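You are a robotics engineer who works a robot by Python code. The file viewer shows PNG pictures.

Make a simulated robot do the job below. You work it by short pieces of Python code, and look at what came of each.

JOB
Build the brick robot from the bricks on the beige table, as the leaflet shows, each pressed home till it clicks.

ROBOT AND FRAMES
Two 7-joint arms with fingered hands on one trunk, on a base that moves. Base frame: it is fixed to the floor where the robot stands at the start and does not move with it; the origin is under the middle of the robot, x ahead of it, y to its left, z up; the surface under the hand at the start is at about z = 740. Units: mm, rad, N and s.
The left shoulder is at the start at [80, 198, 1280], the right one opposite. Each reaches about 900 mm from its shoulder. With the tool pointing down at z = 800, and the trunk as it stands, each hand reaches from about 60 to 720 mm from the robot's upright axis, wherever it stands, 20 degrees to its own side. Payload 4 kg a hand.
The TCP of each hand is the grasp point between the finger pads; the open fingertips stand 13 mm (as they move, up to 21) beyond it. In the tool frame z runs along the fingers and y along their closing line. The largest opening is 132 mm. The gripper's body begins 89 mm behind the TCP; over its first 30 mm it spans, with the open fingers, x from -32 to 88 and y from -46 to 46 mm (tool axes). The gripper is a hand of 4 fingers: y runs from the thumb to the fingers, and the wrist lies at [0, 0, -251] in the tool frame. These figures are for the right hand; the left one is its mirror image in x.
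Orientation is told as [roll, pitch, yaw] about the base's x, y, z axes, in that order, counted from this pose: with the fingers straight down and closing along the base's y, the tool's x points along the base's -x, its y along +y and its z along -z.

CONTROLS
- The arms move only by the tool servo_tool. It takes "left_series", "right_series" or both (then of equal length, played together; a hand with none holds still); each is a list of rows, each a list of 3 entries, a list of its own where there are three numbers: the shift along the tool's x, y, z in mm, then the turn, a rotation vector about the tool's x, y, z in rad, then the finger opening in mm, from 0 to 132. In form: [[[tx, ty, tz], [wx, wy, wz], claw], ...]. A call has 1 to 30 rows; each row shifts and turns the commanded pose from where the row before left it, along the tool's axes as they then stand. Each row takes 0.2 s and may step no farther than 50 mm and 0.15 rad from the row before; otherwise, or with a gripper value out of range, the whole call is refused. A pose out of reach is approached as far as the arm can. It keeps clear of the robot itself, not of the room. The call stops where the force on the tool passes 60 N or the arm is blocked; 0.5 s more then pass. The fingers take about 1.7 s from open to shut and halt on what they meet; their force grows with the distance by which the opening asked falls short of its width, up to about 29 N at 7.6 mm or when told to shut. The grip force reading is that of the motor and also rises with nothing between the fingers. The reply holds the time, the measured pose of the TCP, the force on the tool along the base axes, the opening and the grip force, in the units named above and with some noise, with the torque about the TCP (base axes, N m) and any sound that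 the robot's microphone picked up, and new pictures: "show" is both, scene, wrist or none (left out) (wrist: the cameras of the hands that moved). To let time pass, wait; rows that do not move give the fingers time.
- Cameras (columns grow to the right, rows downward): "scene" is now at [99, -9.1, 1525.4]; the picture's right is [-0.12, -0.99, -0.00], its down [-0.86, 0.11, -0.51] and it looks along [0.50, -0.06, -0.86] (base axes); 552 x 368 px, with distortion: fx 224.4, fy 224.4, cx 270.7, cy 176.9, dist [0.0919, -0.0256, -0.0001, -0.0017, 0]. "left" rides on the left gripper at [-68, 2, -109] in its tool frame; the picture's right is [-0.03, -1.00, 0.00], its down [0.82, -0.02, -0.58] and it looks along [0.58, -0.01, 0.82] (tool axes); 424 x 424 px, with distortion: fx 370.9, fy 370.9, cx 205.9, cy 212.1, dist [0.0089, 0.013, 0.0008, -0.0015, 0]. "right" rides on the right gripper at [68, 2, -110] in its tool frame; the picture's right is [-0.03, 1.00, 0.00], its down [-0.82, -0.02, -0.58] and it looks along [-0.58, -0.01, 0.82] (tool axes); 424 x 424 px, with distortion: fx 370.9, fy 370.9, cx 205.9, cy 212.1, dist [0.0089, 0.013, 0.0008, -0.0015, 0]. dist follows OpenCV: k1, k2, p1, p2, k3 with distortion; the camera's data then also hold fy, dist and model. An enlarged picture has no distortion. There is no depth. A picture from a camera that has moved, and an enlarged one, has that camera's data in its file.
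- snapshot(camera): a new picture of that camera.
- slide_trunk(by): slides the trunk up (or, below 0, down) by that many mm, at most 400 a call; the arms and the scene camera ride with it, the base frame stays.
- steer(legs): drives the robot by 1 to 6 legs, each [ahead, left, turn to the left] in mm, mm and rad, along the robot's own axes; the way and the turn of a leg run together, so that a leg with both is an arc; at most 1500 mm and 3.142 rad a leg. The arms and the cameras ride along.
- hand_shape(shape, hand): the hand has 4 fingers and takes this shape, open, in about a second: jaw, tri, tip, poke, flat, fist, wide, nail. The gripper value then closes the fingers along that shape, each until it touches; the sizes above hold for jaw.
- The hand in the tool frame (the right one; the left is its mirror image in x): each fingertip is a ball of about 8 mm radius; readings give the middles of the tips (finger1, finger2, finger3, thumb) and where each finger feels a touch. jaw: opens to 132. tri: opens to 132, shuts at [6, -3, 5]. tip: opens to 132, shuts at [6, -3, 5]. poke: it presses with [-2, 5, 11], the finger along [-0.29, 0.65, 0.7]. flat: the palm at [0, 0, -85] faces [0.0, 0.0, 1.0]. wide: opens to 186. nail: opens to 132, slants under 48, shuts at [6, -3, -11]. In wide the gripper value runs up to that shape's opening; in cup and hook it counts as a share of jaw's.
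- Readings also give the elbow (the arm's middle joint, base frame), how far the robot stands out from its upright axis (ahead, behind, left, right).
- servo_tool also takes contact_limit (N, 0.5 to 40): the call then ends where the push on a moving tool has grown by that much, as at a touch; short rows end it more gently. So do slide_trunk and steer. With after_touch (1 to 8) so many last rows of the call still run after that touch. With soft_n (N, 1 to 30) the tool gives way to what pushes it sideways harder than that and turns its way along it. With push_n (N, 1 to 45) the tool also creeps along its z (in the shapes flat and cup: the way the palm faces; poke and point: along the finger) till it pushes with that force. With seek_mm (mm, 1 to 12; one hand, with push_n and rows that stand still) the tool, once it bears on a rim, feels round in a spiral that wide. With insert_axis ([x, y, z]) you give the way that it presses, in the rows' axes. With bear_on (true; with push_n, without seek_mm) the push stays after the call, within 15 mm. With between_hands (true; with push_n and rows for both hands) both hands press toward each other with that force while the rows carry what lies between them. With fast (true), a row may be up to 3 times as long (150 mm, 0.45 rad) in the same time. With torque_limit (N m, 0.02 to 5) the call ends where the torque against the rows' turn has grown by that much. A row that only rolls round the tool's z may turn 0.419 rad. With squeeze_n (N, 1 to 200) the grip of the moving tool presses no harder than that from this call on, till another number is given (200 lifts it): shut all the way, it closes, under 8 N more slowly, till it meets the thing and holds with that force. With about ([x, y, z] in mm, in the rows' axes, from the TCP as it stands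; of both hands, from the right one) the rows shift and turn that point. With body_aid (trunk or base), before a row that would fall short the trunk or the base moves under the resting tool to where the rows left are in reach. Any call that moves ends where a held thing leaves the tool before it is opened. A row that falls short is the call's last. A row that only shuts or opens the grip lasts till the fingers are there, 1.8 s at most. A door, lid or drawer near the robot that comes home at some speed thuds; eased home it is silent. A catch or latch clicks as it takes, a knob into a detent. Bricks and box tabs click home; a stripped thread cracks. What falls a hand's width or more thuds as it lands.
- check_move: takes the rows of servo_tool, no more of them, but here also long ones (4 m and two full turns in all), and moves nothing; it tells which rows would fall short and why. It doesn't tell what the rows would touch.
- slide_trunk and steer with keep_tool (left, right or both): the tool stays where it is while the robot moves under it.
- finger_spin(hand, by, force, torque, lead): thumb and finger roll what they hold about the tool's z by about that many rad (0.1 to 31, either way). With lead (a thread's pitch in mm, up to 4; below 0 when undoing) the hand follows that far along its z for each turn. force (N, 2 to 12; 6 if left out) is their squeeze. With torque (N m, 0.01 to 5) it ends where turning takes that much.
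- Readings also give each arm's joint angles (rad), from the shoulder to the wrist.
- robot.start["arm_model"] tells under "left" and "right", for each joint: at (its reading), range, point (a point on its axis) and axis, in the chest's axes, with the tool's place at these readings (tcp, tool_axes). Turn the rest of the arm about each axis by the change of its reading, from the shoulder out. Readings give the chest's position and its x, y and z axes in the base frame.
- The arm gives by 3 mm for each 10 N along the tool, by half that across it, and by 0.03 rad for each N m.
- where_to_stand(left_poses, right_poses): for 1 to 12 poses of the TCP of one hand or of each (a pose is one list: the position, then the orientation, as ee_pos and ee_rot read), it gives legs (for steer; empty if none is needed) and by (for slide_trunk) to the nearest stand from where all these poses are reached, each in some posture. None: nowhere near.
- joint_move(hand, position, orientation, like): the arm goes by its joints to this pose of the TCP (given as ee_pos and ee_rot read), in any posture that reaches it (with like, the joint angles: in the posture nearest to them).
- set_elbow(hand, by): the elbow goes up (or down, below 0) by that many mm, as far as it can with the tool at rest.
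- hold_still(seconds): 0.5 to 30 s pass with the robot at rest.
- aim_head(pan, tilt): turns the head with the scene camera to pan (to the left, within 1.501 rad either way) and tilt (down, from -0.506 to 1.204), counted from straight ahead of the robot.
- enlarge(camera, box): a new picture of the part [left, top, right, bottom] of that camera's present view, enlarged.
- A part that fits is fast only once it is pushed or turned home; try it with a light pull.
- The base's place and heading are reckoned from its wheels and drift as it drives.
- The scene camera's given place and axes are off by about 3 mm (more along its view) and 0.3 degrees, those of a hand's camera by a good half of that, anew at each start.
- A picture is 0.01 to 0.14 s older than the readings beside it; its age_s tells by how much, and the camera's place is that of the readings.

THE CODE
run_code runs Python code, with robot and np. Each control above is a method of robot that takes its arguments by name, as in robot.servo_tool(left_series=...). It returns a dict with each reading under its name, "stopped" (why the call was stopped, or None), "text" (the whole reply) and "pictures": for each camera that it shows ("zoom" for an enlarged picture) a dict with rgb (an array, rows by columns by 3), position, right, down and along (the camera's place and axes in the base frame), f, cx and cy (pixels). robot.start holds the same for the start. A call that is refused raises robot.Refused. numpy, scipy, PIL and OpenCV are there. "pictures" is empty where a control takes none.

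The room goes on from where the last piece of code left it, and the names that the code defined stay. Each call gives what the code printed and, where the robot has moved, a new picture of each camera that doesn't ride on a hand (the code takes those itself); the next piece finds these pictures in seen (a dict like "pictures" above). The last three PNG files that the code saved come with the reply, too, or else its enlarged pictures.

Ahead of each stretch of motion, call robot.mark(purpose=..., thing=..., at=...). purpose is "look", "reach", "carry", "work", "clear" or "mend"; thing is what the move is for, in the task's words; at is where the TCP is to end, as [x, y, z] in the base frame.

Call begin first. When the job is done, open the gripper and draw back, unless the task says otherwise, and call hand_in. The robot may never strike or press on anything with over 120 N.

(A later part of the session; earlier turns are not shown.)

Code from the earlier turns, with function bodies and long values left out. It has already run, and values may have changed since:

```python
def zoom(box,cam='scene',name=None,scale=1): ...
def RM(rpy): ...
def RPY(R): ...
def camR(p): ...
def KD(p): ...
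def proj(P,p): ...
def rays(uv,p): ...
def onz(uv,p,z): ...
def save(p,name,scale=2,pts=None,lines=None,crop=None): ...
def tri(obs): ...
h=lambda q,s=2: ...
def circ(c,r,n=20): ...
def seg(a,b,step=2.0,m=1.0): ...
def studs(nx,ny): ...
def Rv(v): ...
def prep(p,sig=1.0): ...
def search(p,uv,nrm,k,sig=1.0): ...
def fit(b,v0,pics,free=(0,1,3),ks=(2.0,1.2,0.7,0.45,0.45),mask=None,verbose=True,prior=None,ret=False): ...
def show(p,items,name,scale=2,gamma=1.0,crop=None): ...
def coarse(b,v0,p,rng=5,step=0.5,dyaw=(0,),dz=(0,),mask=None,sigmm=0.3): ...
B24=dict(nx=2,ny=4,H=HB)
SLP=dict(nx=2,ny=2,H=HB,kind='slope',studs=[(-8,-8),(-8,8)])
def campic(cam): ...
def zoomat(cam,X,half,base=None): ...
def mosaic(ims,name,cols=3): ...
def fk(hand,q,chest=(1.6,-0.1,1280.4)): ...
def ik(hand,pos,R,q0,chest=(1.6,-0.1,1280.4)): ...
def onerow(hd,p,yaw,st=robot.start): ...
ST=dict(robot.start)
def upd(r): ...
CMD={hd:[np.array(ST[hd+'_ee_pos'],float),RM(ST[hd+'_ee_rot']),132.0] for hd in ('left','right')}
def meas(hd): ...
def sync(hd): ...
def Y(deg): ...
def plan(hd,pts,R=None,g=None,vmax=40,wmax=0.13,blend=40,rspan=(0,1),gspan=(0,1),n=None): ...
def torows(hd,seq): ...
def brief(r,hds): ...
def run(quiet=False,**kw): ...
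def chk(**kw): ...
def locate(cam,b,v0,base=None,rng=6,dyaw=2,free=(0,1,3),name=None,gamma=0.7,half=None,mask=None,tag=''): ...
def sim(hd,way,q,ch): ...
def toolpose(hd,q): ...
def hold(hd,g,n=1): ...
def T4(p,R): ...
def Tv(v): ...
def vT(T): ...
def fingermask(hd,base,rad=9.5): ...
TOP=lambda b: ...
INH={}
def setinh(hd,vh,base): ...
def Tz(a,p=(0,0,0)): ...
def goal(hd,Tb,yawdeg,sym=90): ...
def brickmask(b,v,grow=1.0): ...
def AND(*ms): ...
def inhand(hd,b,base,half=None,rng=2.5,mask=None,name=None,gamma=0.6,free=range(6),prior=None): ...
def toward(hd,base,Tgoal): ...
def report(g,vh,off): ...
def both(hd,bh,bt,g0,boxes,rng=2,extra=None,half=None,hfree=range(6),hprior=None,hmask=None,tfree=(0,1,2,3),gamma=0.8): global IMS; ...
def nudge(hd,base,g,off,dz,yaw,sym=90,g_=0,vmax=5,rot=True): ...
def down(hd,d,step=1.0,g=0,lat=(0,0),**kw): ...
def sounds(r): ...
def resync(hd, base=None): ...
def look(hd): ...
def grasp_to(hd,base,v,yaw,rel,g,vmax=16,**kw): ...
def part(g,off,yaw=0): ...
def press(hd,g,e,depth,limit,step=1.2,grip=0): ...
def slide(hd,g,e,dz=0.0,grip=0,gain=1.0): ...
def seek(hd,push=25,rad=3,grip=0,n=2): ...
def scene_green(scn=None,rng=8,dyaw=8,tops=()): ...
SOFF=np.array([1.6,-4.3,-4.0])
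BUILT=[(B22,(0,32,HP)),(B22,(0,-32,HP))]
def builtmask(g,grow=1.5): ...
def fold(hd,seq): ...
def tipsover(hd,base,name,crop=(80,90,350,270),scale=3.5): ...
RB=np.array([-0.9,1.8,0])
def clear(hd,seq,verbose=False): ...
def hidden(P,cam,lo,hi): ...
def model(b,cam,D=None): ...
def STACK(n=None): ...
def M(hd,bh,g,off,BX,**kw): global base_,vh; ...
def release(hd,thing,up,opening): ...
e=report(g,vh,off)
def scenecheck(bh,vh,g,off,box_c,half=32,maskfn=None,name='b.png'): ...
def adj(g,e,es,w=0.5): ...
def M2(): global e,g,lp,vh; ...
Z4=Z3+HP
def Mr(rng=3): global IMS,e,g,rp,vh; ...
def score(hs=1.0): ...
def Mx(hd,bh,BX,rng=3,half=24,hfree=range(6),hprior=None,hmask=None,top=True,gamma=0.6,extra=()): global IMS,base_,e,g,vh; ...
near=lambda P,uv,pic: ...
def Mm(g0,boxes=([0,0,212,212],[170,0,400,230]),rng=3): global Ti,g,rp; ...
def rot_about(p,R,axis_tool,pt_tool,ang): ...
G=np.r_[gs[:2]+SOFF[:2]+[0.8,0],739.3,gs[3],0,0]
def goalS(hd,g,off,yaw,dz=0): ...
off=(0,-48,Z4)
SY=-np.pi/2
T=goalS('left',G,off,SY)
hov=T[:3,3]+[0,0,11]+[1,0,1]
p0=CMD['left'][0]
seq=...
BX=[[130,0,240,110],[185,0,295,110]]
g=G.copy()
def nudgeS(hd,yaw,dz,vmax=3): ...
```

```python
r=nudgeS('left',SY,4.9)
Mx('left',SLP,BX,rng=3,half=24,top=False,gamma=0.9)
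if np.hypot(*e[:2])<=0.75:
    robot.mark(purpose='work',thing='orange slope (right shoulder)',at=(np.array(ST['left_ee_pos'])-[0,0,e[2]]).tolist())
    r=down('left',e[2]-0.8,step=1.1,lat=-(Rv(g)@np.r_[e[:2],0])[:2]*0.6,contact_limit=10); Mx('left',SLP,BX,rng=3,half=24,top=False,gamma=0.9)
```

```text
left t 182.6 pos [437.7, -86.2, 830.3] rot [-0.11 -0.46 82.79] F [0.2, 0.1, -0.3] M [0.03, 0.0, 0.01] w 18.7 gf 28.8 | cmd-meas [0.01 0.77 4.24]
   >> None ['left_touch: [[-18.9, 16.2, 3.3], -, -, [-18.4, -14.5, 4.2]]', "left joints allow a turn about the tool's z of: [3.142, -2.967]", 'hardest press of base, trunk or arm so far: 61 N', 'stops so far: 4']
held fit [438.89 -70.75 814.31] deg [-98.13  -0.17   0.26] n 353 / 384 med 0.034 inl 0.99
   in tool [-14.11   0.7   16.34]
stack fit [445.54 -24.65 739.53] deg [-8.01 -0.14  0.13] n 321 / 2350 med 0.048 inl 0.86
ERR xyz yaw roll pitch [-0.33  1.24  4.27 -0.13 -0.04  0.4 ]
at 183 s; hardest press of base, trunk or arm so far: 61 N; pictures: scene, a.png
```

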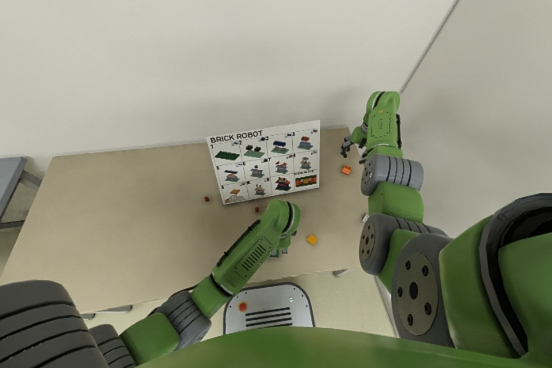

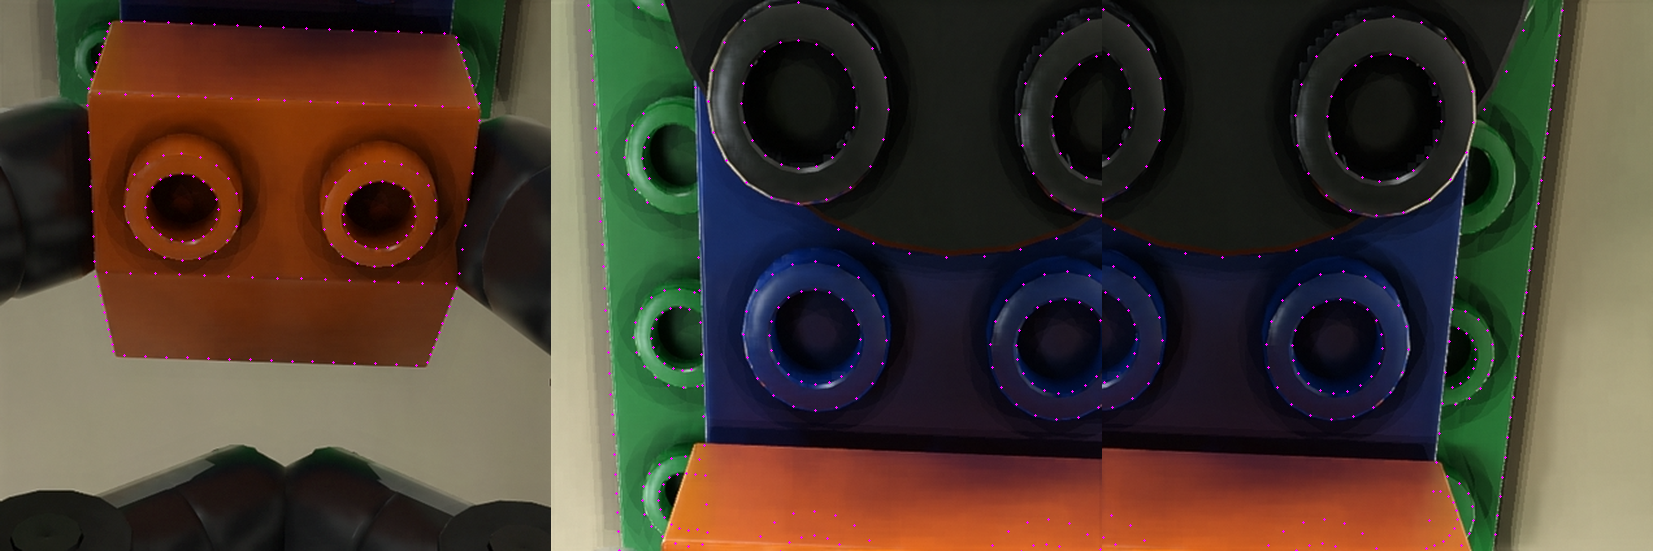

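```python
r=slide('left',g,e,dz=0,gain=0.9)
Mx('left',SLP,BX,rng=3,half=24,top=False,gamma=0.9)
if np.hypot(*e[:2])<=0.75:
    robot.mark(purpose='work',thing='orange slope (right shoulder)',at=(np.array(ST['left_ee_pos'])-[0,0,e[2]]).tolist())
    r=down('left',e[2]-0.8,step=1.1,lat=-(Rv(g)@np.r_[e[:2],0])[:2]*0.6,contact_limit=10); Mx('left',SLP,BX,rng=3,half=24,top=False,gamma=0.9)
```

```text
left t 183.2 pos [437.5, -86.1, 831.5] rot [-0.11 -0.46 82.79] F [0.7, 0.4, 0.4] M [0.03, -0.02, 0.01] w 18.7 gf 28.9 | cmd-meas [ 0.35 -0.48  3.04]
   >> None ['left_touch: [[-18.0, 16.8, 3.8], -, -, [-18.0, -14.0, 4.2]]', "left joints allow a turn about the tool's z of: [3.142, -2.967]", 'hardest press of base, trunk or arm so far: 61 N', 'stops so far: 4']
held fit [439.05 -70.88 815.61] deg [-98.18  -0.05   0.28] n 336 / 384 med 0.028 inl 0.99
   in tool [-14.12   0.68  16.4 ]
stack fit [445.86 -24.04 740.46] deg [-8.04 -0.19  0.1 ] n 297 / 2350 med 0.047 inl 0.90
ERR xyz yaw roll pitch [-0.32  0.42  4.6  -0.14  0.05  0.47]
left t 184.3 pos [436.9, -87.1, 828.9] rot [-0.23 -0.46 82.79] F [-1.3, -0.6, 3.1] M [0.04, -0.02, 0.02] w 18.7 gf 29.3 | cmd-meas [1.11 0.25 1.84]
   >> None ['left_touch: [[-18.1, 17.3, 3.8], -, -, [-18.1, -14.2, 4.2]]', "left joints allow a turn about the tool's z of: [3.142, -2.967]", 'hardest press of base, trunk or arm so far: 61 N', 'stops so far: 4']
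held fit [439.42 -73.42 812.87] deg [-98.08  -0.16  -0.07] n 344 / 384 med 0.031 inl 0.99
   in tool [-14.1    0.75  16.05]
stack fit [445.95 -25.87 739.64] deg [-8.11 -0.23  0.18] n 290 / 2330 med 0.048 inl 0.92
ERR xyz yaw roll pitch [ 0.01 -0.29  2.64  0.03  0.03  0.16]
at 184 s; hardest press of base, trunk or arm so far: 61 N; pictures: scene, a.png
```

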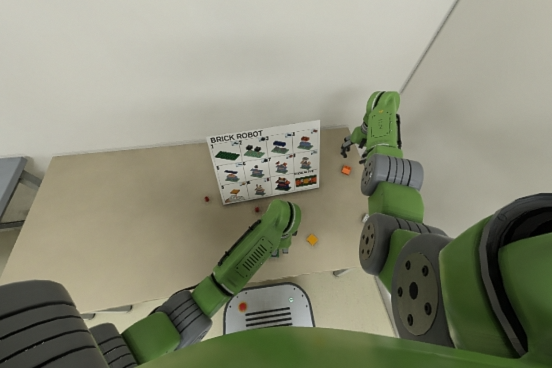

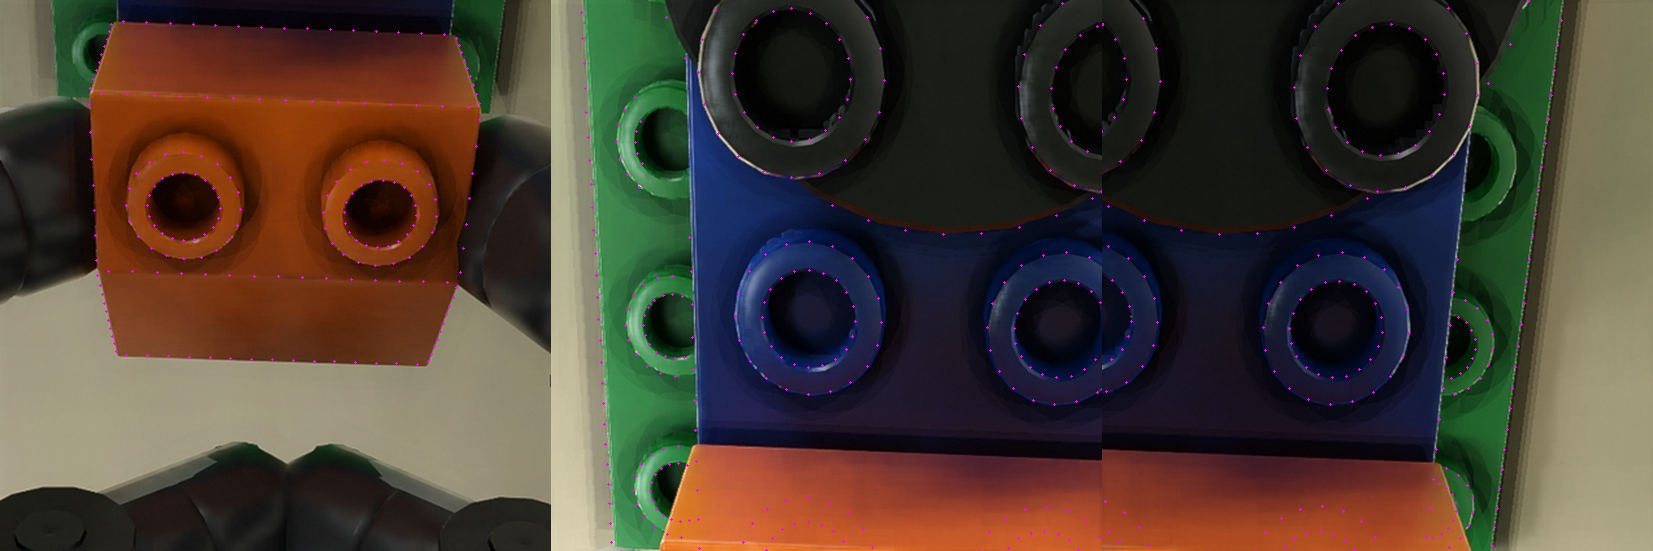

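```python
def push(hd,d,lat,limit,step=1.1):
    p,R,_=CMD[hd]; n=int(np.ceil(d/step))
    return run(**{hd:[(p+np.r_[lat,-d]*(i+1)/n,R,0) for i in range(n)]},contact_limit=limit)
r=push('left',9.5,(-0.3,0.7),24); print(r['left_fingertips'])
Mx('left',SLP,BX,rng=3,half=24,top=False,gamma=0.9)
```

```text
left t 186.6 pos [438.2, -87.7, 824.8] rot [-0.29 -0.63 82.74] F [-1.9, -1.8, 17.6] M [0.32, 0.06, -0.02] w 18.8 gf 29.2 | cmd-meas [-0.49  1.55 -3.56]
   >> None ['left_touch: [[-18.4, 18.5, 4.0], -, -, [-18.4, -13.0, 2.7]]', "left joints allow a turn about the tool's z of: [3.142, -2.967]", 'heard: click', 'hardest press of base, trunk or arm so far: 61 N', 'stops so far: 4']
[[-18.1, 22.2, 4.0], [18.2, 4.1, 4.5], [18.0, -5.3, 3.5], [-18.5, -18.7, 4.3]]
held fit [438.58 -72.55 810.57] deg [-97.65  -0.04  -0.24] n 351 / 384 med 0.036 inl 1.00
   in tool [-14.35   1.22  14.75]
stack fit [445.19 -24.75 740.66] deg [-8.1  -0.    0.12] n 299 / 2278 med 0.039 inl 0.87
ERR xyz yaw roll pitch [ 0.04 -0.25 -0.49  0.45  0.07 -0.24]
at 187 s; hardest press of base, trunk or arm so far: 61 N; pictures: scene, a.png
```

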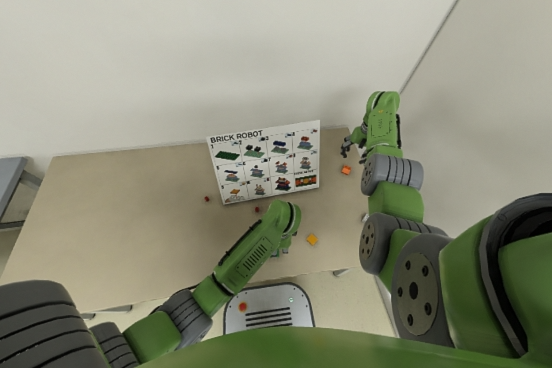

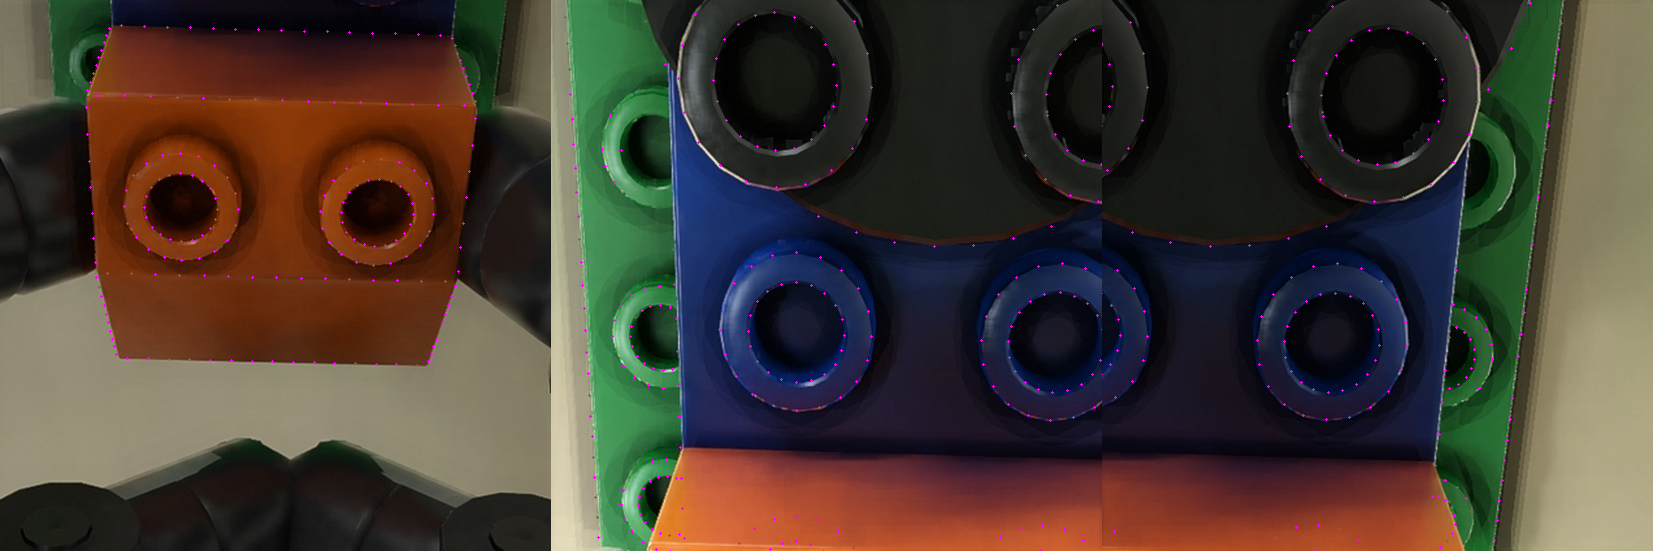

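```python
G=np.array([445.4,-24.8,739.3,np.radians(-8.05),0,0]); BUILT.append((SLP,(0,-48,Z4),-np.pi/2))
robot.mark(purpose='clear',thing='orange slope (right shoulder)',at=(np.array(ST['left_ee_pos'])+[0,0,55]).tolist())
p,R,_=CMD['left']; p=p+[0.3,-0.7,6.8]
r=run(left=[((CMD['left'][0]+p)/2,R,0),(p,R,0),(p,R,46),(p,R,46)]); print(r['left_fingertips'])
if 'left_touch' not in r['text']:
    tl=np.array([679,204,893.])
    sl=plan('left',[p+[0,0,62],[540,60,897],[630,212,897],tl],Y(84),132,vmax=38,blend=45,rspan=(.15,.9),gspan=(.12,.8)); clear('left',sl)
    robot.mark(purpose='reach',thing='red round 1x1 brick (far one)',at=tl.tolist())
    if chk(left=sl):
        r=run(left=sl)
        lp=look('left'); save(lp,'b.png',1.6); rp=look('right'); save(rp,'c.png',1.6)
        IMS=[]; scn=campic('scene'); g0=G.copy(); g0[:3]-=SOFF
        gs=locate('scene',STACK(),g0,scn,rng=6,dyaw=4,tag='stack'); print(gs[:3]+SOFF); mosaic(IMS,'a.png')
```

```text
left t 188.6 pos [437.0, -85.3, 824.2] rot [-0.11 -0.4  82.91] F [0.0, 0.1, 0.3] M [0.03, 0.0, 0.01] w 46.5 gf 0.0 | cmd-meas [ 1.01 -1.55  3.84]
   >> None ["left joints allow a turn about the tool's z of: [3.142, -2.967]", 'hardest press of base, trunk or arm so far: 61 N', 'stops so far: 4']
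[[-17.5, 32.4, 4.9], [17.7, 30.1, 4.7], [17.8, -29.7, 5.1], [-18.8, -31.1, 4.9]]
left trunk margin 65 fold 407 ik err 0 q end [ 0.06  0.09  0.65  1.04  2.34  2.23 -0.96]
check: every row is in reach
left t 191.9 pos [679.2, 206.4, 889.9] rot [-0.17 -0.29 84.22] F [-0.2, 0.0, -0.2] M [-0.02, -0.03, 0.02] w 131.6 gf 0.1 | cmd-meas [-0.2 -2.4  3.1]
   >> None ["left joints allow a turn about the tool's z of: [2.094, -4.014]", 'hardest press of base, trunk or arm so far: 61 N', 'stops so far: 4']
scene stack fit [442.29 -19.88 743.3 ] deg [-7.53  0.    0.  ] n 1026 / 1575 med 0.092 inl 0.74
[443.89 -24.18 739.3 ]
at 192 s; hardest press of base, trunk or arm so far: 61 N; pictures: scene, b.png, c.png, a.png
```

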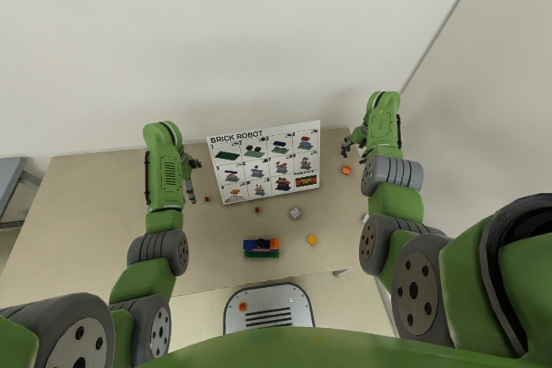

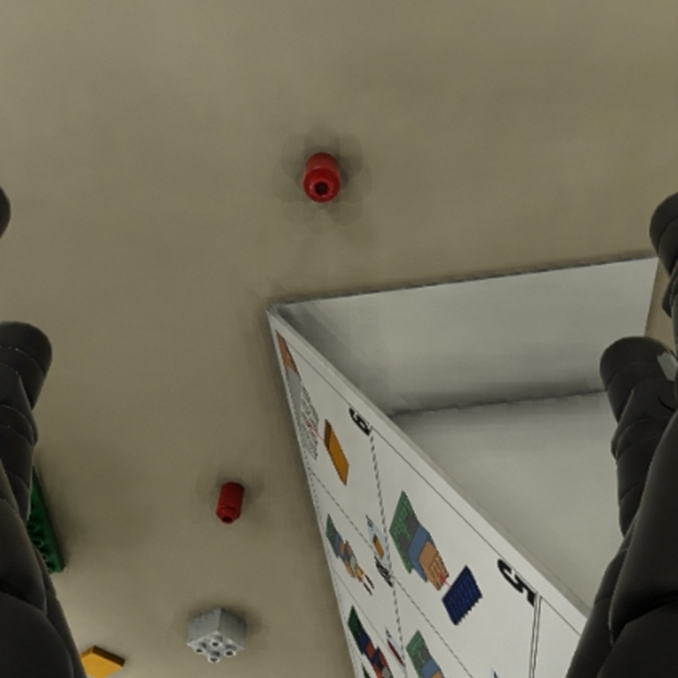

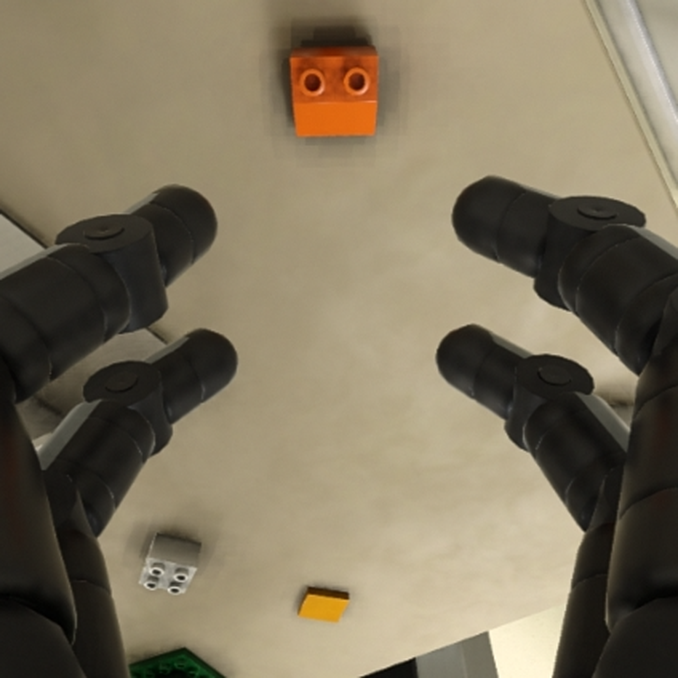

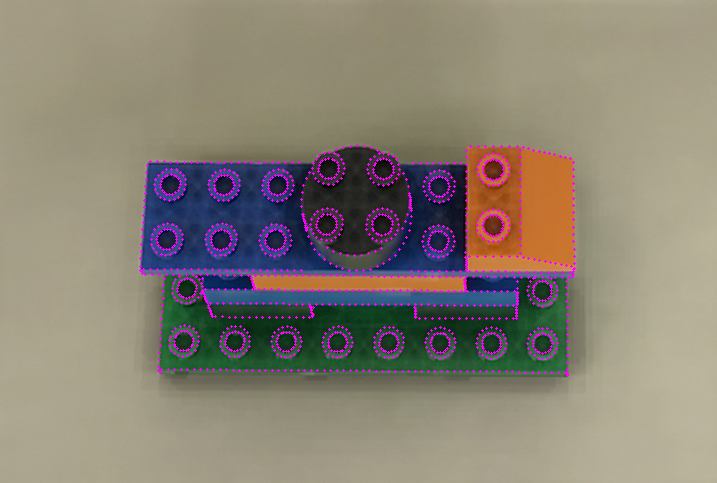

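```python
G=np.r_[gs[:2]+SOFF[:2]+[0.8,0],739.3,gs[3],0,0]
print('leaflet corner',onz(h((268,311),1.6),lp,739.3))
IMS=[]; v=locate('right',SLP,[743.5,-443,739.3,np.radians(145)],rp,free=(0,1,3))
p,R,_=CMD['right']; ok=chk(right=[(p+[2,0,-25],R,48),(p+[4,0,-50],R,48)])
if ok:
    robot.mark(purpose='reach',thing='orange slope (far one)',at=[732,-435,757])
    r=upd(robot.slide_trunk(by=-80)); sync('left'); sync('right'); brief(r,('left','right')); print(r['chest position'])
    rp=look('right'); v=locate('right',SLP,v,rp,free=(0,1,2,3)); pm,Rm=toolpose('right',rp); print('slope in tool',Rm.T@(v[:3]-pm)); mosaic(IMS,'a.png')
```

```text
leaflet corner [[641.19 111.15 739.3 ]]
right  fit [ 739.8  -445.03  739.3 ] deg [144.88   0.     0.  ] n 181 / 192 med 0.029 inl 1.00
check: every row is in reach
left t 193.7 pos [681.9, 207.5, 811.3] rot [-0.23 -0.29 84.22] F [-1.5, 0.5, 0.1] M [-0.01, 0.0, 0.0] w 131.6 gf 0.0 | cmd-meas [0. 0. 0.]
right t 193.7 pos [731.5, -434.8, 801.1] rot [  0.    -0.06 144.9 ] F [0.7, -0.7, 0.0] M [-0.02, -0.01, 0.0] w 47.8 gf 0.1 | cmd-meas [0. 0. 0.]
   >> None ['hardest press of base, trunk or arm so far: 61 N', 'stops so far: 4']
[143.1, -20.8, 1305.3]
right  fit [ 740.62 -443.61  738.31] deg [144.91   0.     0.  ] n 176 / 192 med 0.031 inl 0.99
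slope in tool [11.93  2.5  62.03]
at 194 s; hardest press of base, trunk or arm so far: 61 N; pictures: scene, a.png
```

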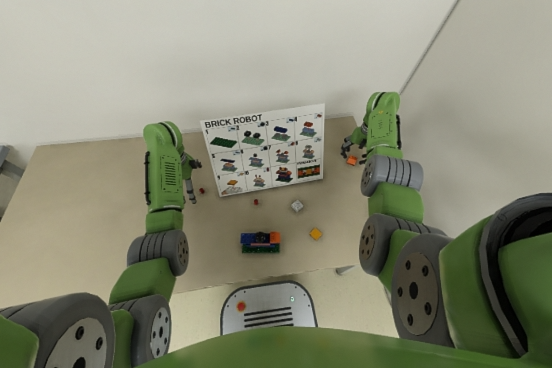

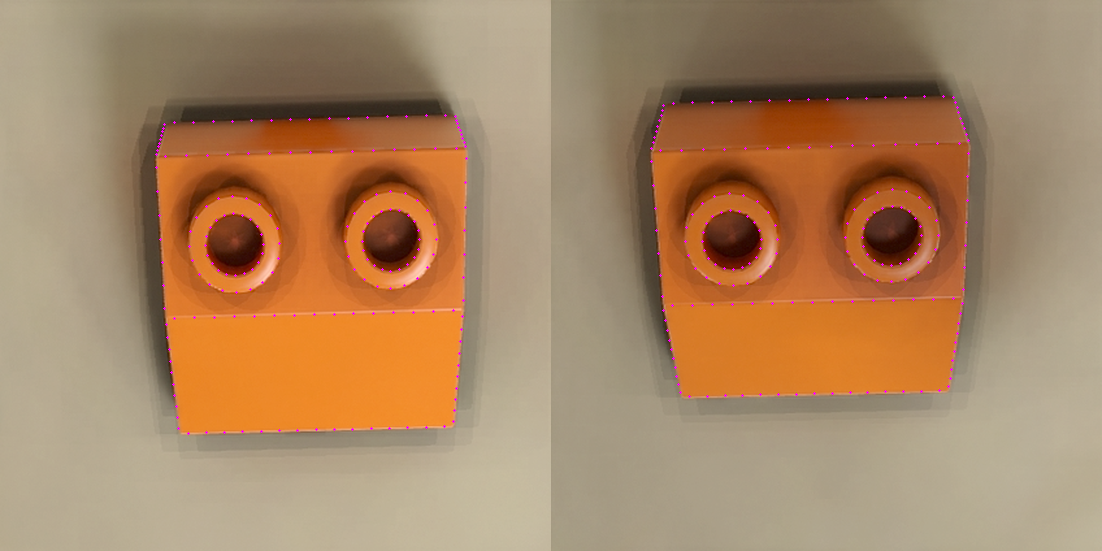

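```python
r=grasp_to('right',rp,v,np.degrees(v[3]),RB+[14,0,18.5],46,vmax=14)
rp=look('right'); IMS=[]; v=locate('right',SLP,v,rp,rng=3,free=(0,1,2,3),half=26); pm,Rm=toolpose('right',rp); rel=Rm.T@(v[:3]-pm); print('slope in tool',rel)
d=rel-(RB+[14,0,18.0]); p,R,_=CMD['right']
seq=[]
if np.linalg.norm(d)>1.8: p=p+Rm@d; seq=[(p,R,42)]
r=run(right=seq+[(p,R,0)]*3); print(r['right_fingertips'])
rp=look('right'); INH['right']=T4(RB+[14,0,17.3],(np.linalg.inv(T4(*toolpose('right',rp)))@Tv(v))[:3,:3])
vh=inhand('right',SLP,rp,half=26); mosaic(IMS,'a.png')
```

```text
right t 195.3 pos [729.9, -435.3, 757.2] rot [  0.    -0.06 144.9 ] F [-0.3, 0.1, -0.2] M [-0.03, 0.02, 0.01] w 45.7 gf 0.0 | cmd-meas [0.25 0.64 0.38]
   >> None ["right joints allow a turn about the tool's z of: [4.887, -1.222]", 'hardest press of base, trunk or arm so far: 61 N', 'stops so far: 4']
right  fit [ 742.05 -443.72  739.7 ] deg [145.08   0.     0.  ] n 178 / 192 med 0.031 inl 0.98
slope in tool [13.14  1.76 17.84]
right t 197.0 pos [729.2, -432.9, 757.9] rot [  0.    -0.06 144.9 ] F [0.1, -0.2, -0.2] M [-0.04, 0.0, -0.01] w 18.0 gf 0.7 | cmd-meas [ 0.95 -1.76 -0.32]
   >> None ['right_touch: [[17.5, 15.8, 5.4], -, -, [17.9, -16.3, 6.0]]', "right joints allow a turn about the tool's z of: [4.887, -1.222]", 'hardest press of base, trunk or arm so far: 61 N', 'stops so far: 4']
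[[17.9, 22.5, 5.4], [-17.7, 8.9, 6.5], [-18.2, -6.0, 7.0], [18.0, -23.3, 5.9]]
held fit [ 740.8  -442.6   739.57] deg [144.84   0.17  -0.39] n 346 / 384 med 0.039 inl 0.99
   in tool [13.15  1.54 17.55]
at 197 s; hardest press of base, trunk or arm so far: 61 N; pictures: scene, a.png
```

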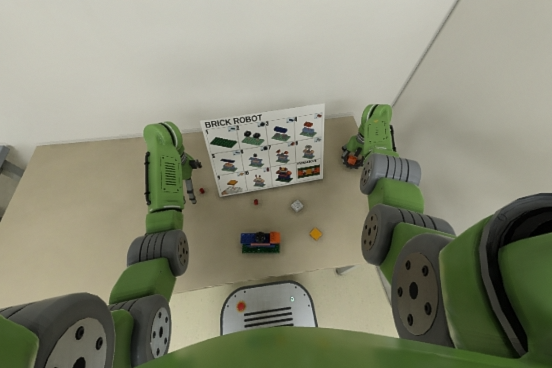

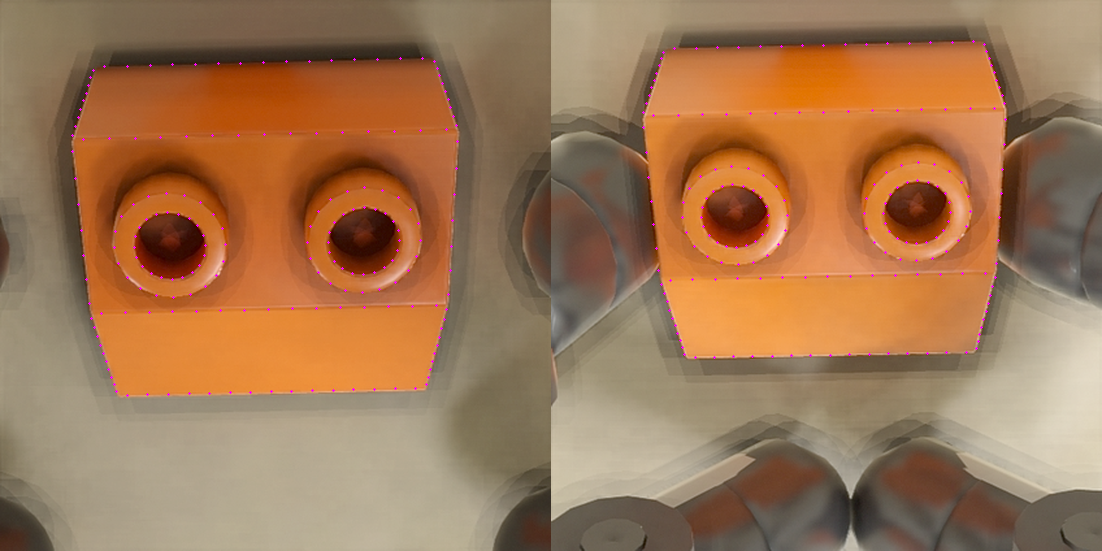

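```python
r=run(right=hold('right',0,2)); print(r['right_fingertips'])
if r['right_gripper_force']>20:
    off=(0,48,Z4); SY=np.pi/2
    robot.mark(purpose='carry',thing='orange slope (left shoulder)',at=goalS('right',G,off,SY)[:3,3].tolist())
    r=upd(robot.slide_trunk(by=80)); sync('left'); sync('right'); brief(r,('right',)); print(r['chest position'])
    rp=look('right'); IMS=[]; vh=inhand('right',SLP,rp,half=26)
    T=goalS('right',G,off,SY); print(T[:3,3],np.degrees(RPY(T[:3,:3])))
    hov=T[:3,3]+[0,0,11]; p0=CMD['right'][0]
    seq=plan('right',[[600,-395,860],[525,-170,868],[492,20,870],hov+[3,0,24],hov],T[:3,:3],0,vmax=40,wmax=0.14,blend=45,rspan=(.1,.85)); clear('right',seq); print(len(seq))
    if chk(right=seq):
        r=run(right=seq+seq[-1:]*3); print(r['right_fingertips'])
        rp=look('right'); save(rp,'b.png',2)
```

```text
right t 197.8 pos [729.2, -432.9, 757.9] rot [  0.    -0.06 144.9 ] F [0.3, -0.1, 0.0] M [0.02, -0.03, 0.03] w 18.3 gf 28.8 | cmd-meas [ 0.95 -1.76 -0.32]
   >> None ['right_touch: [[17.7, 16.8, 5.0], -, -, [19.0, -15.7, 3.9]]', "right joints allow a turn about the tool's z of: [4.887, -1.222]", 'hardest press of base, trunk or arm so far: 61 N', 'stops so far: 4']
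[[17.6, 21.1, 5.1], [-17.4, 6.9, 3.7], [-18.0, -2.5, 4.1], [18.5, -20.2, 4.7]]
right t 199.2 pos [730.3, -434.3, 836.2] rot [  0.    -0.06 144.9 ] F [0.2, 0.1, 0.7] M [0.05, 0.02, 0.0] w 18.2 gf 29.4 | cmd-meas [0. 0. 0.]
   >> None ['right_touch: [[18.1, 15.5, 4.5], -, -, [19.1, -15.4, 3.9]]', 'hardest press of base, trunk or arm so far: 61 N', 'stops so far: 4']
[143.5, -21.7, 1378.8]
held fit [ 741.68 -444.4   820.2 ] deg [143.87  -0.36   0.72] n 327 / 384 med 0.055 inl 1.00
   in tool [13.65  2.13 16.37]
[454.66  36.56 826.2 ] [ 0.18 -0.59 83.56]
right trunk margin 32 fold 403 ik err 0 q end [-0.83 -0.4   0.83  1.27  2.44  2.08  0.23]
18
check: every row is in reach
right t 204.1 pos [454.2, 34.7, 839.9] rot [ 0.23 -0.57 83.37] F [0.1, 0.1, -0.6] M [-0.04, 0.02, 0.01] w 18.3 gf 28.9 | cmd-meas [ 0.46  1.86 -2.7 ]
   >> None ['right_touch: [[17.7, 16.4, 4.3], -, -, [18.4, -14.8, 4.0]]', "right joints allow a turn about the tool's z of: [2.793, -3.316]", 'hardest press of base, trunk or arm so far: 61 N', 'stops so far: 4']
[[17.6, 21.1, 5.1], [-17.4, 6.9, 3.7], [-18.0, -2.5, 4.1], [18.2, -19.1, 4.4]]
at 204 s; hardest press of base, trunk or arm so far: 61 N; pictures: scene, b.png
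```

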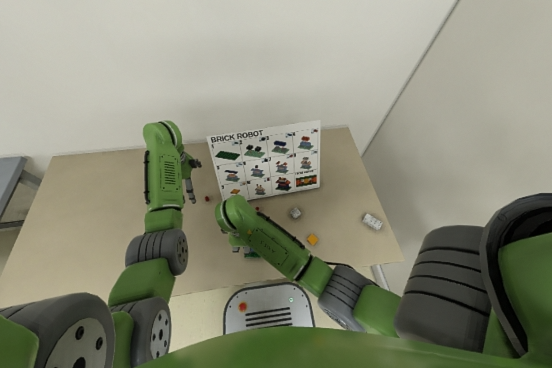

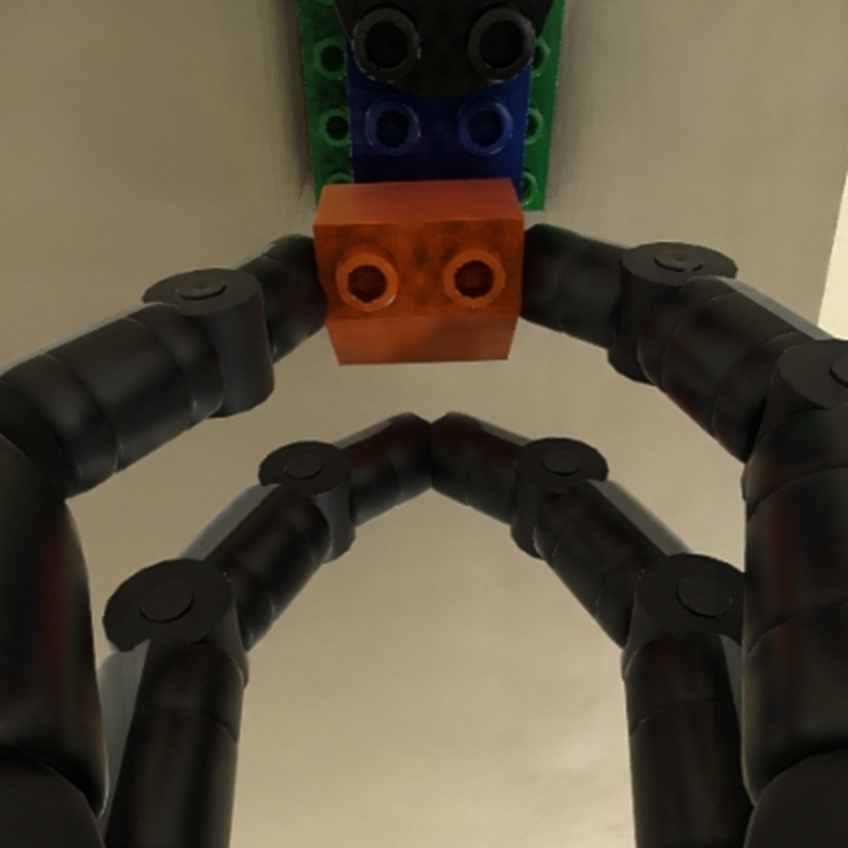

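```python
BX=[[140,0,250,110],[185,0,295,110]]
def seton(hd,bh,yaw,thing,Mf,h1=6.0):
    Mf()
    if max(abs(e[3:]))>0.9: nudgeS(hd,yaw,h1,vmax=4)
    else:
        p,R,_=CMD[hd]; q=p-Rv(g)@np.r_[e[:2],e[2]-h1]; run(**{hd:plan(hd,[q],R,0,vmax=4)})
    Mf()
    for i in range(2):
        if np.hypot(*e[:2])>0.7: slide(hd,g,e,dz=min(0,5.2-e[2]),gain=0.9); Mf()
    if np.hypot(*e[:2])<=0.7 and max(abs(e[3:]))<2:
        robot.mark(purpose='work',thing=thing,at=(np.array(ST[hd+'_ee_pos'])-[0,0,e[2]]).tolist())
        down(hd,e[2]-0.8,step=1.1,lat=-(Rv(g)@np.r_[e[:2],0])[:2]*0.6,contact_limit=10); Mf()
g=G.copy()
Mf=lambda:Mx('right',SLP,BX,rng=4,half=24,top=False,gamma=0.9)
seton('right',SLP,SY,'orange slope (left shoulder)',Mf)
```

```text
held fit [451.47  22.55 822.48] deg [84.06 -0.1  -0.64] n 337 / 384 med 0.036 inl 0.98
   in tool [13.02  2.1  16.44]
stack fit [441.62 -23.   739.66] deg [-7.54 -0.19  0.28] n 376 / 2354 med 0.053 inl 0.89
ERR xyz yaw roll pitch [ 3.39 -1.82 12.6   1.6  -0.38 -0.82]
right t 205.1 pos [453.8, 39.1, 830.9] rot [ 0.86  0.29 81.65] F [0.4, -0.6, -0.5] M [0.03, 0.0, 0.02] w 18.3 gf 29.1 | cmd-meas [-1.82 -0.19 -0.48]
   >> None ['right_touch: [[18.2, 16.4, 3.8], -, -, [17.9, -14.5, 3.6]]', "right joints allow a turn about the tool's z of: [2.793, -3.316]", 'hardest press of base, trunk or arm so far: 61 N', 'stops so far: 4']
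held fit [448.42  25.97 815.89] deg [82.19  0.62  0.21] n 323 / 384 med 0.036 inl 0.99
   in tool [13.19  2.09 16.16]
stack fit [441.42 -23.04 739.88] deg [-7.55 -0.24  0.3 ] n 320 / 2232 med 0.060 inl 0.88
ERR xyz yaw roll pitch [ 0.1   1.19  5.82 -0.26  0.32 -0.03]
right t 205.7 pos [454.8, 38.8, 832.6] rot [ 0.86  0.29 81.65] F [-0.9, -0.2, -0.5] M [-0.02, 0.0, -0.02] w 18.3 gf 29.1 | cmd-meas [-3.05 -0.94 -2.8 ]
   >> None ['right_touch: [[18.1, 16.1, 3.9], -, -, [18.9, -14.9, 4.3]]', "right joints allow a turn about the tool's z of: [2.793, -3.316]", 'hardest press of base, trunk or arm so far: 61 N', 'stops so far: 4']
held fit [449.63  23.78 814.58] deg [81.11  0.52  1.02] n 341 / 384 med 0.039 inl 0.99
   in tool [13.7   1.96 16.35]
stack fit [443.22 -24.21 739.42] deg [-7.41 -0.28  0.16] n 321 / 2232 med 0.063 inl 0.88
ERR xyz yaw roll pitch [-0.04  0.05  5.   -1.49  0.37  0.74]
right t 206.8 pos [452.0, 39.0, 828.4] rot [ 0.69  0.34 81.82] F [0.1, -0.6, 6.6] M [-0.1, 0.01, 0.05] w 18.5 gf 29.3 | cmd-meas [-0.23 -1.17 -2.8 ]
   >> None ['right_touch: [[17.4, 15.9, 4.1], -, -, [18.4, -15.0, 4.1]]', "right joints allow a turn about the tool's z of: [2.793, -3.316]", 'hardest press of base, trunk or arm so far: 61 N', 'stops so far: 4']
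held fit [449.06  25.64 813.16] deg [81.41  0.79 -0.04] n 347 / 384 med 0.036 inl 0.99
   in tool [13.5   1.94 15.8 ]
stack fit [441.74 -22.24 739.88] deg [-8.2  -0.27  0.3 ] n 326 / 2186 med 0.065 inl 0.86
ERR xyz yaw roll pitch [ 0.03  0.09  3.1  -0.39  0.49 -0.32]
at 207 s; hardest press of base, trunk or arm so far: 61 N; pictures: scene, a.png
```

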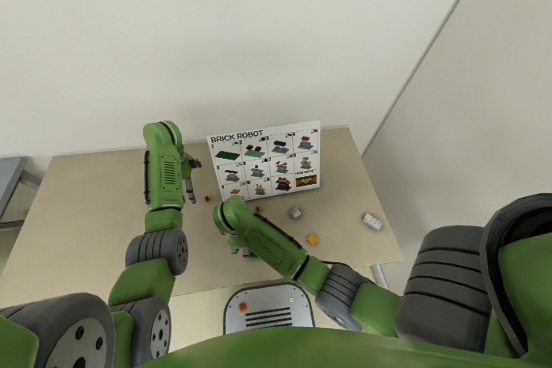

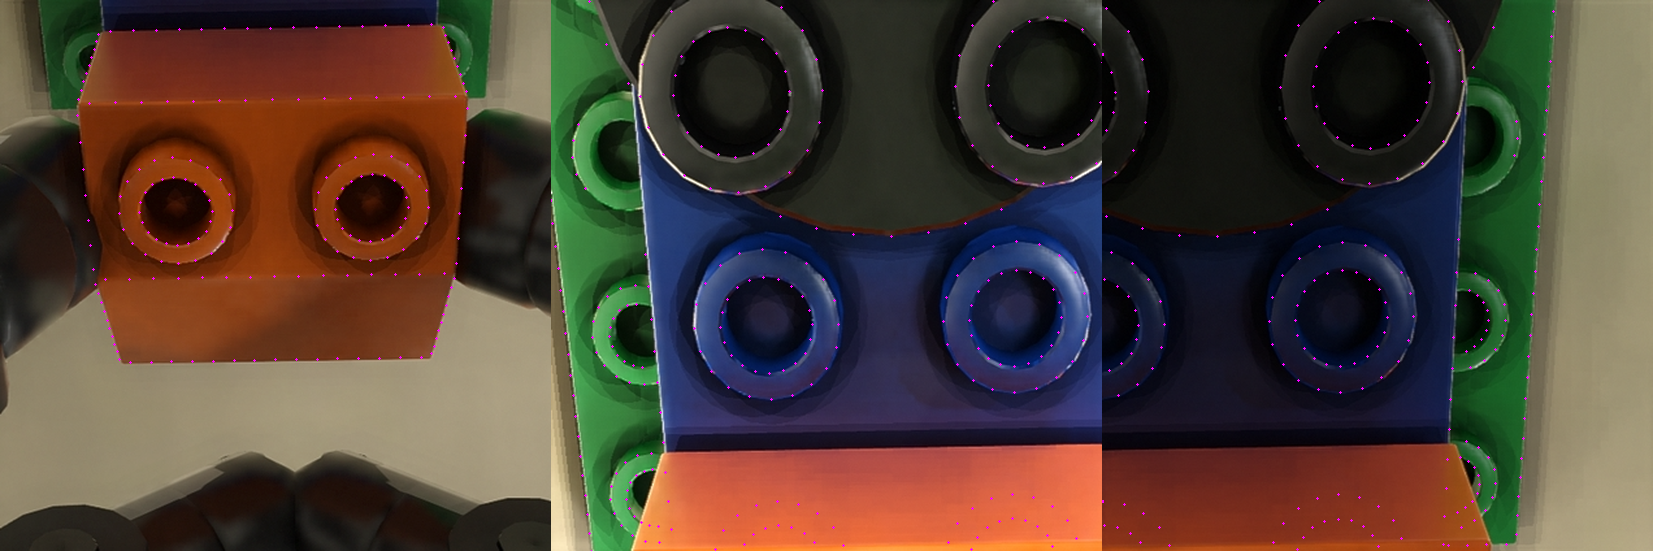

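```python
r=push('right',8.5,(-0.3,-0.5),22); print(r['right_fingertips'])
Mf()
```

```text
right t 208.9 pos [452.5, 39.6, 825.7] rot [ 0.63  0.46 81.42] F [-2.7, -1.6, 17.6] M [-0.32, 0.06, -0.08] w 18.8 gf 29.2 | cmd-meas [-1.03 -2.27 -8.6 ]
   >> None ['right_touch: [[17.0, 15.8, 3.6], -, -, [17.6, -15.1, 3.6]]', "right joints allow a turn about the tool's z of: [2.793, -3.316]", 'heard: click', 'hardest press of base, trunk or arm so far: 61 N', 'stops so far: 4']
[[18.1, 20.7, 3.6], [-17.4, 6.9, 3.7], [-18.0, -2.5, 4.1], [18.7, -19.3, 3.9]]
held fit [449.34  25.23 810.04] deg [81.34  0.29  0.04] n 343 / 384 med 0.036 inl 0.98
   in tool [13.19  2.16 14.79]
stack fit [442.02 -22.75 739.96] deg [-8.3  -0.36  0.26] n 308 / 2168 med 0.059 inl 0.89
ERR xyz yaw roll pitch [ 0.01  0.1  -0.02 -0.36  0.03 -0.32]
at 209 s; hardest press of base, trunk or arm so far: 61 N; pictures: scene, a.png
```

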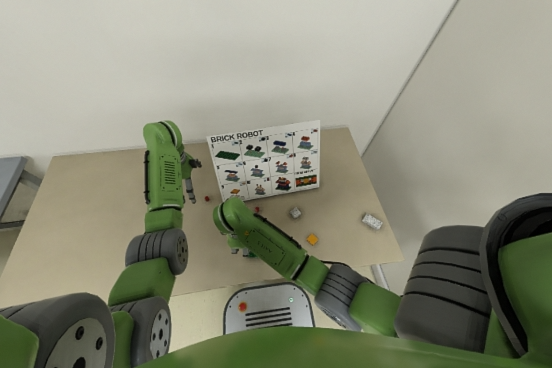

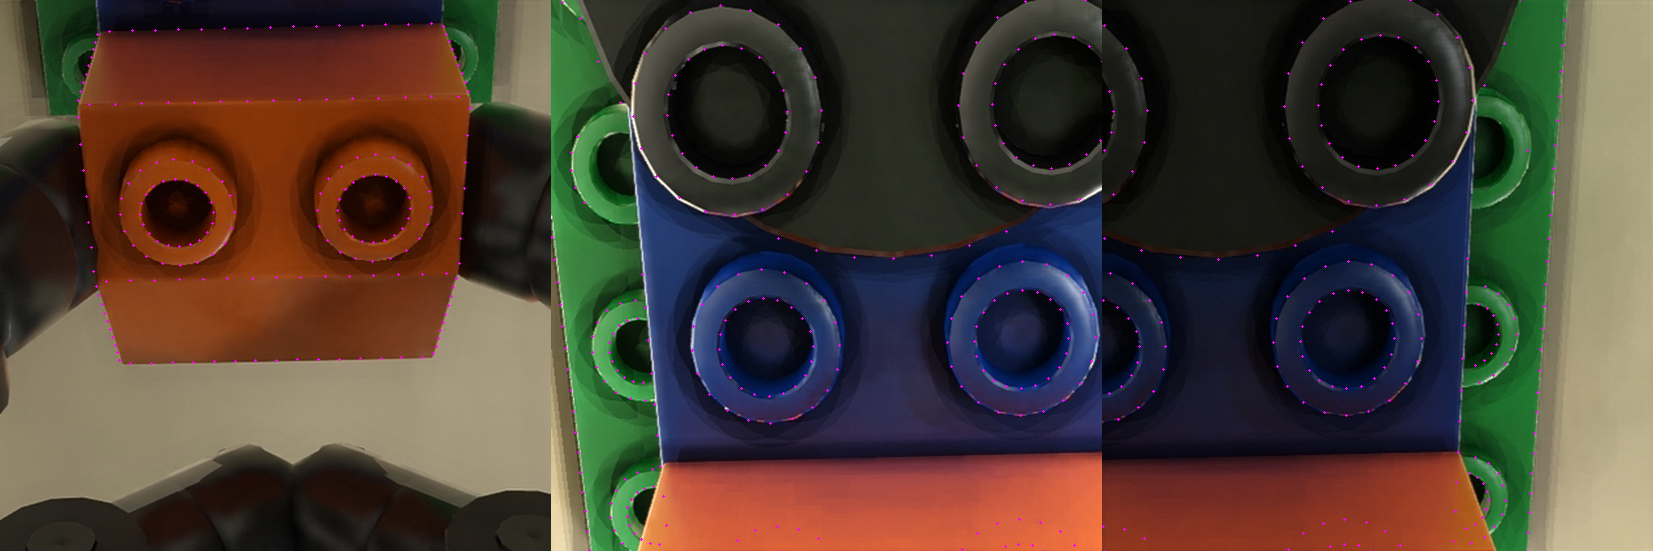

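```python
G=np.array([443.5,-24.0,739.3,np.radians(-8.2),0,0]); BUILT.append((SLP,(0,48,Z4),np.pi/2))
robot.mark(purpose='clear',thing='orange slope (left shoulder)',at=(np.array(ST['right_ee_pos'])+[0,0,55]).tolist())
p,R,_=CMD['right']; p=p+[0.3,0.5,6.8]
r=run(right=[((CMD['right'][0]+p)/2,R,0),(p,R,0),(p,R,46),(p,R,46)]); print(r['right_fingertips'])
if 'right_touch' not in r['text']:
    tr=np.array([493.5,-469,800.])
    sr=plan('right',[p+[0,0,52],[550,-160,872],[560,-370,840],tr+[3,2,20],tr],Y(46.4),50,vmax=40,blend=45,rspan=(.2,.85)); m=clear('right',sr,True)
    robot.mark(purpose='reach',thing='white 2x4 brick',at=[493.5,-469,758])
    if chk(right=sr) and m>25:
        r=run(right=sr+sr[-1:]); print(r['right_joint angles'])
        rp=look('right'); IMS=[]; v=locate('right',B24,[493,-468,739.3,np.radians(136.4)],rp,free=(0,1,2,3),gamma=1.2); pm,Rm=toolpose('right',rp); print('in tool',Rm.T@(v[:3]-pm))
        scn=campic('scene'); g0=G.copy(); g0[:3]-=SOFF
        gs=locate('scene',STACK(),g0,scn,rng=6,dyaw=4,tag='stack'); print(gs[:3]+SOFF); mosaic(IMS,'a.png')
```

```text
right t 210.9 pos [452.7, 38.5, 825.1] rot [ 0.8   0.23 81.65] F [-0.7, -0.3, -0.1] M [0.02, 0.01, 0.01] w 47.2 gf 0.1 | cmd-meas [-0.93 -0.67 -1.2 ]
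   >> None ["right joints allow a turn about the tool's z of: [2.793, -3.316]", 'hardest press of base, trunk or arm so far: 61 N', 'stops so far: 4']
[[18.5, 32.3, 4.8], [-17.6, 30.4, 5.6], [-18.3, -30.9, 4.6], [19.2, -30.7, 4.9]]
    [451.77  37.83 839.74] [  33.21 -246.18] e0 m91
    [456.02  29.27 868.14] [  26.37 -250.75] e0 m90
    [473.12  -5.16 875.05] [  14.03 -250.4 ] e0 m82
    [490.73 -40.63 874.35] [   4.07 -245.06] e0 m73
    [508.34 -76.1  873.65] [  -2.81 -236.43] e0 m64
    [ 525.95 -111.57  872.95] [  -6.08 -225.96] e0 m56
    [ 541.6  -147.88  871.53] [  -6.32 -215.14] e0 m50
    [ 550.45 -186.24  867.76] [  -6.09 -204.85] e0 m45
    [ 553.11 -225.32  862.05] [  -5.17 -194.94] e0 m40
    [ 554.97 -264.44  856.09] [  -0.81 -185.83] e0 m38
    [ 556.84 -303.55  850.13] [   7.1  -178.75] e0 m38
    [ 557.67 -342.66  844.09] [  17.51 -174.41] e0 m44
    [ 549.28 -380.66  837.52] [  25.36 -170.7 ] e0 m51
    [ 530.64 -414.84  830.75] [  29.55 -165.96] e0 m56
    [ 509.3  -447.36  823.33] [  34.62 -162.24] e0 m61
    [ 495.88 -466.98  812.69] [  39.72 -162.06] e0 m66
    [ 493.5 -469.   800. ] [  42.13 -163.69] e0 m68
right trunk margin 38 fold 413 ik err 0 q end [ 0.74 -0.3   0.83  1.01  2.54  1.87 -0.58]
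check: every row is in reach
right t 215.3 pos [493.2, -470.1, 802.6] rot [ 0.   -0.11 46.29] F [0.5, -0.1, -0.4] M [0.0, -0.02, 0.02] w 50.2 gf 0.1 | cmd-meas [ 0.3  1.1 -2.6]
   >> None ["right joints allow a turn about the tool's z of: [3.665, -2.443]", 'hardest press of base, trunk or arm so far: 61 N', 'stops so far: 4']
[0.745, -0.286, 0.801, 1.038, 2.539, 1.888, -0.588]
right  fit [ 493.43 -468.79  738.88] deg [136.41   0.     0.  ] n 385 / 445 med 0.033 inl 0.99
in tool [-1.38  0.81 62.15]
scene stack fit [441.36 -19.24 743.3 ] deg [-8.29  0.    0.  ] n 1024 / 1575 med 0.096 inl 0.72
[442.96 -23.54 739.3 ]
at 215 s; hardest press of base, trunk or arm so far: 61 N; pictures: scene, a.png
```

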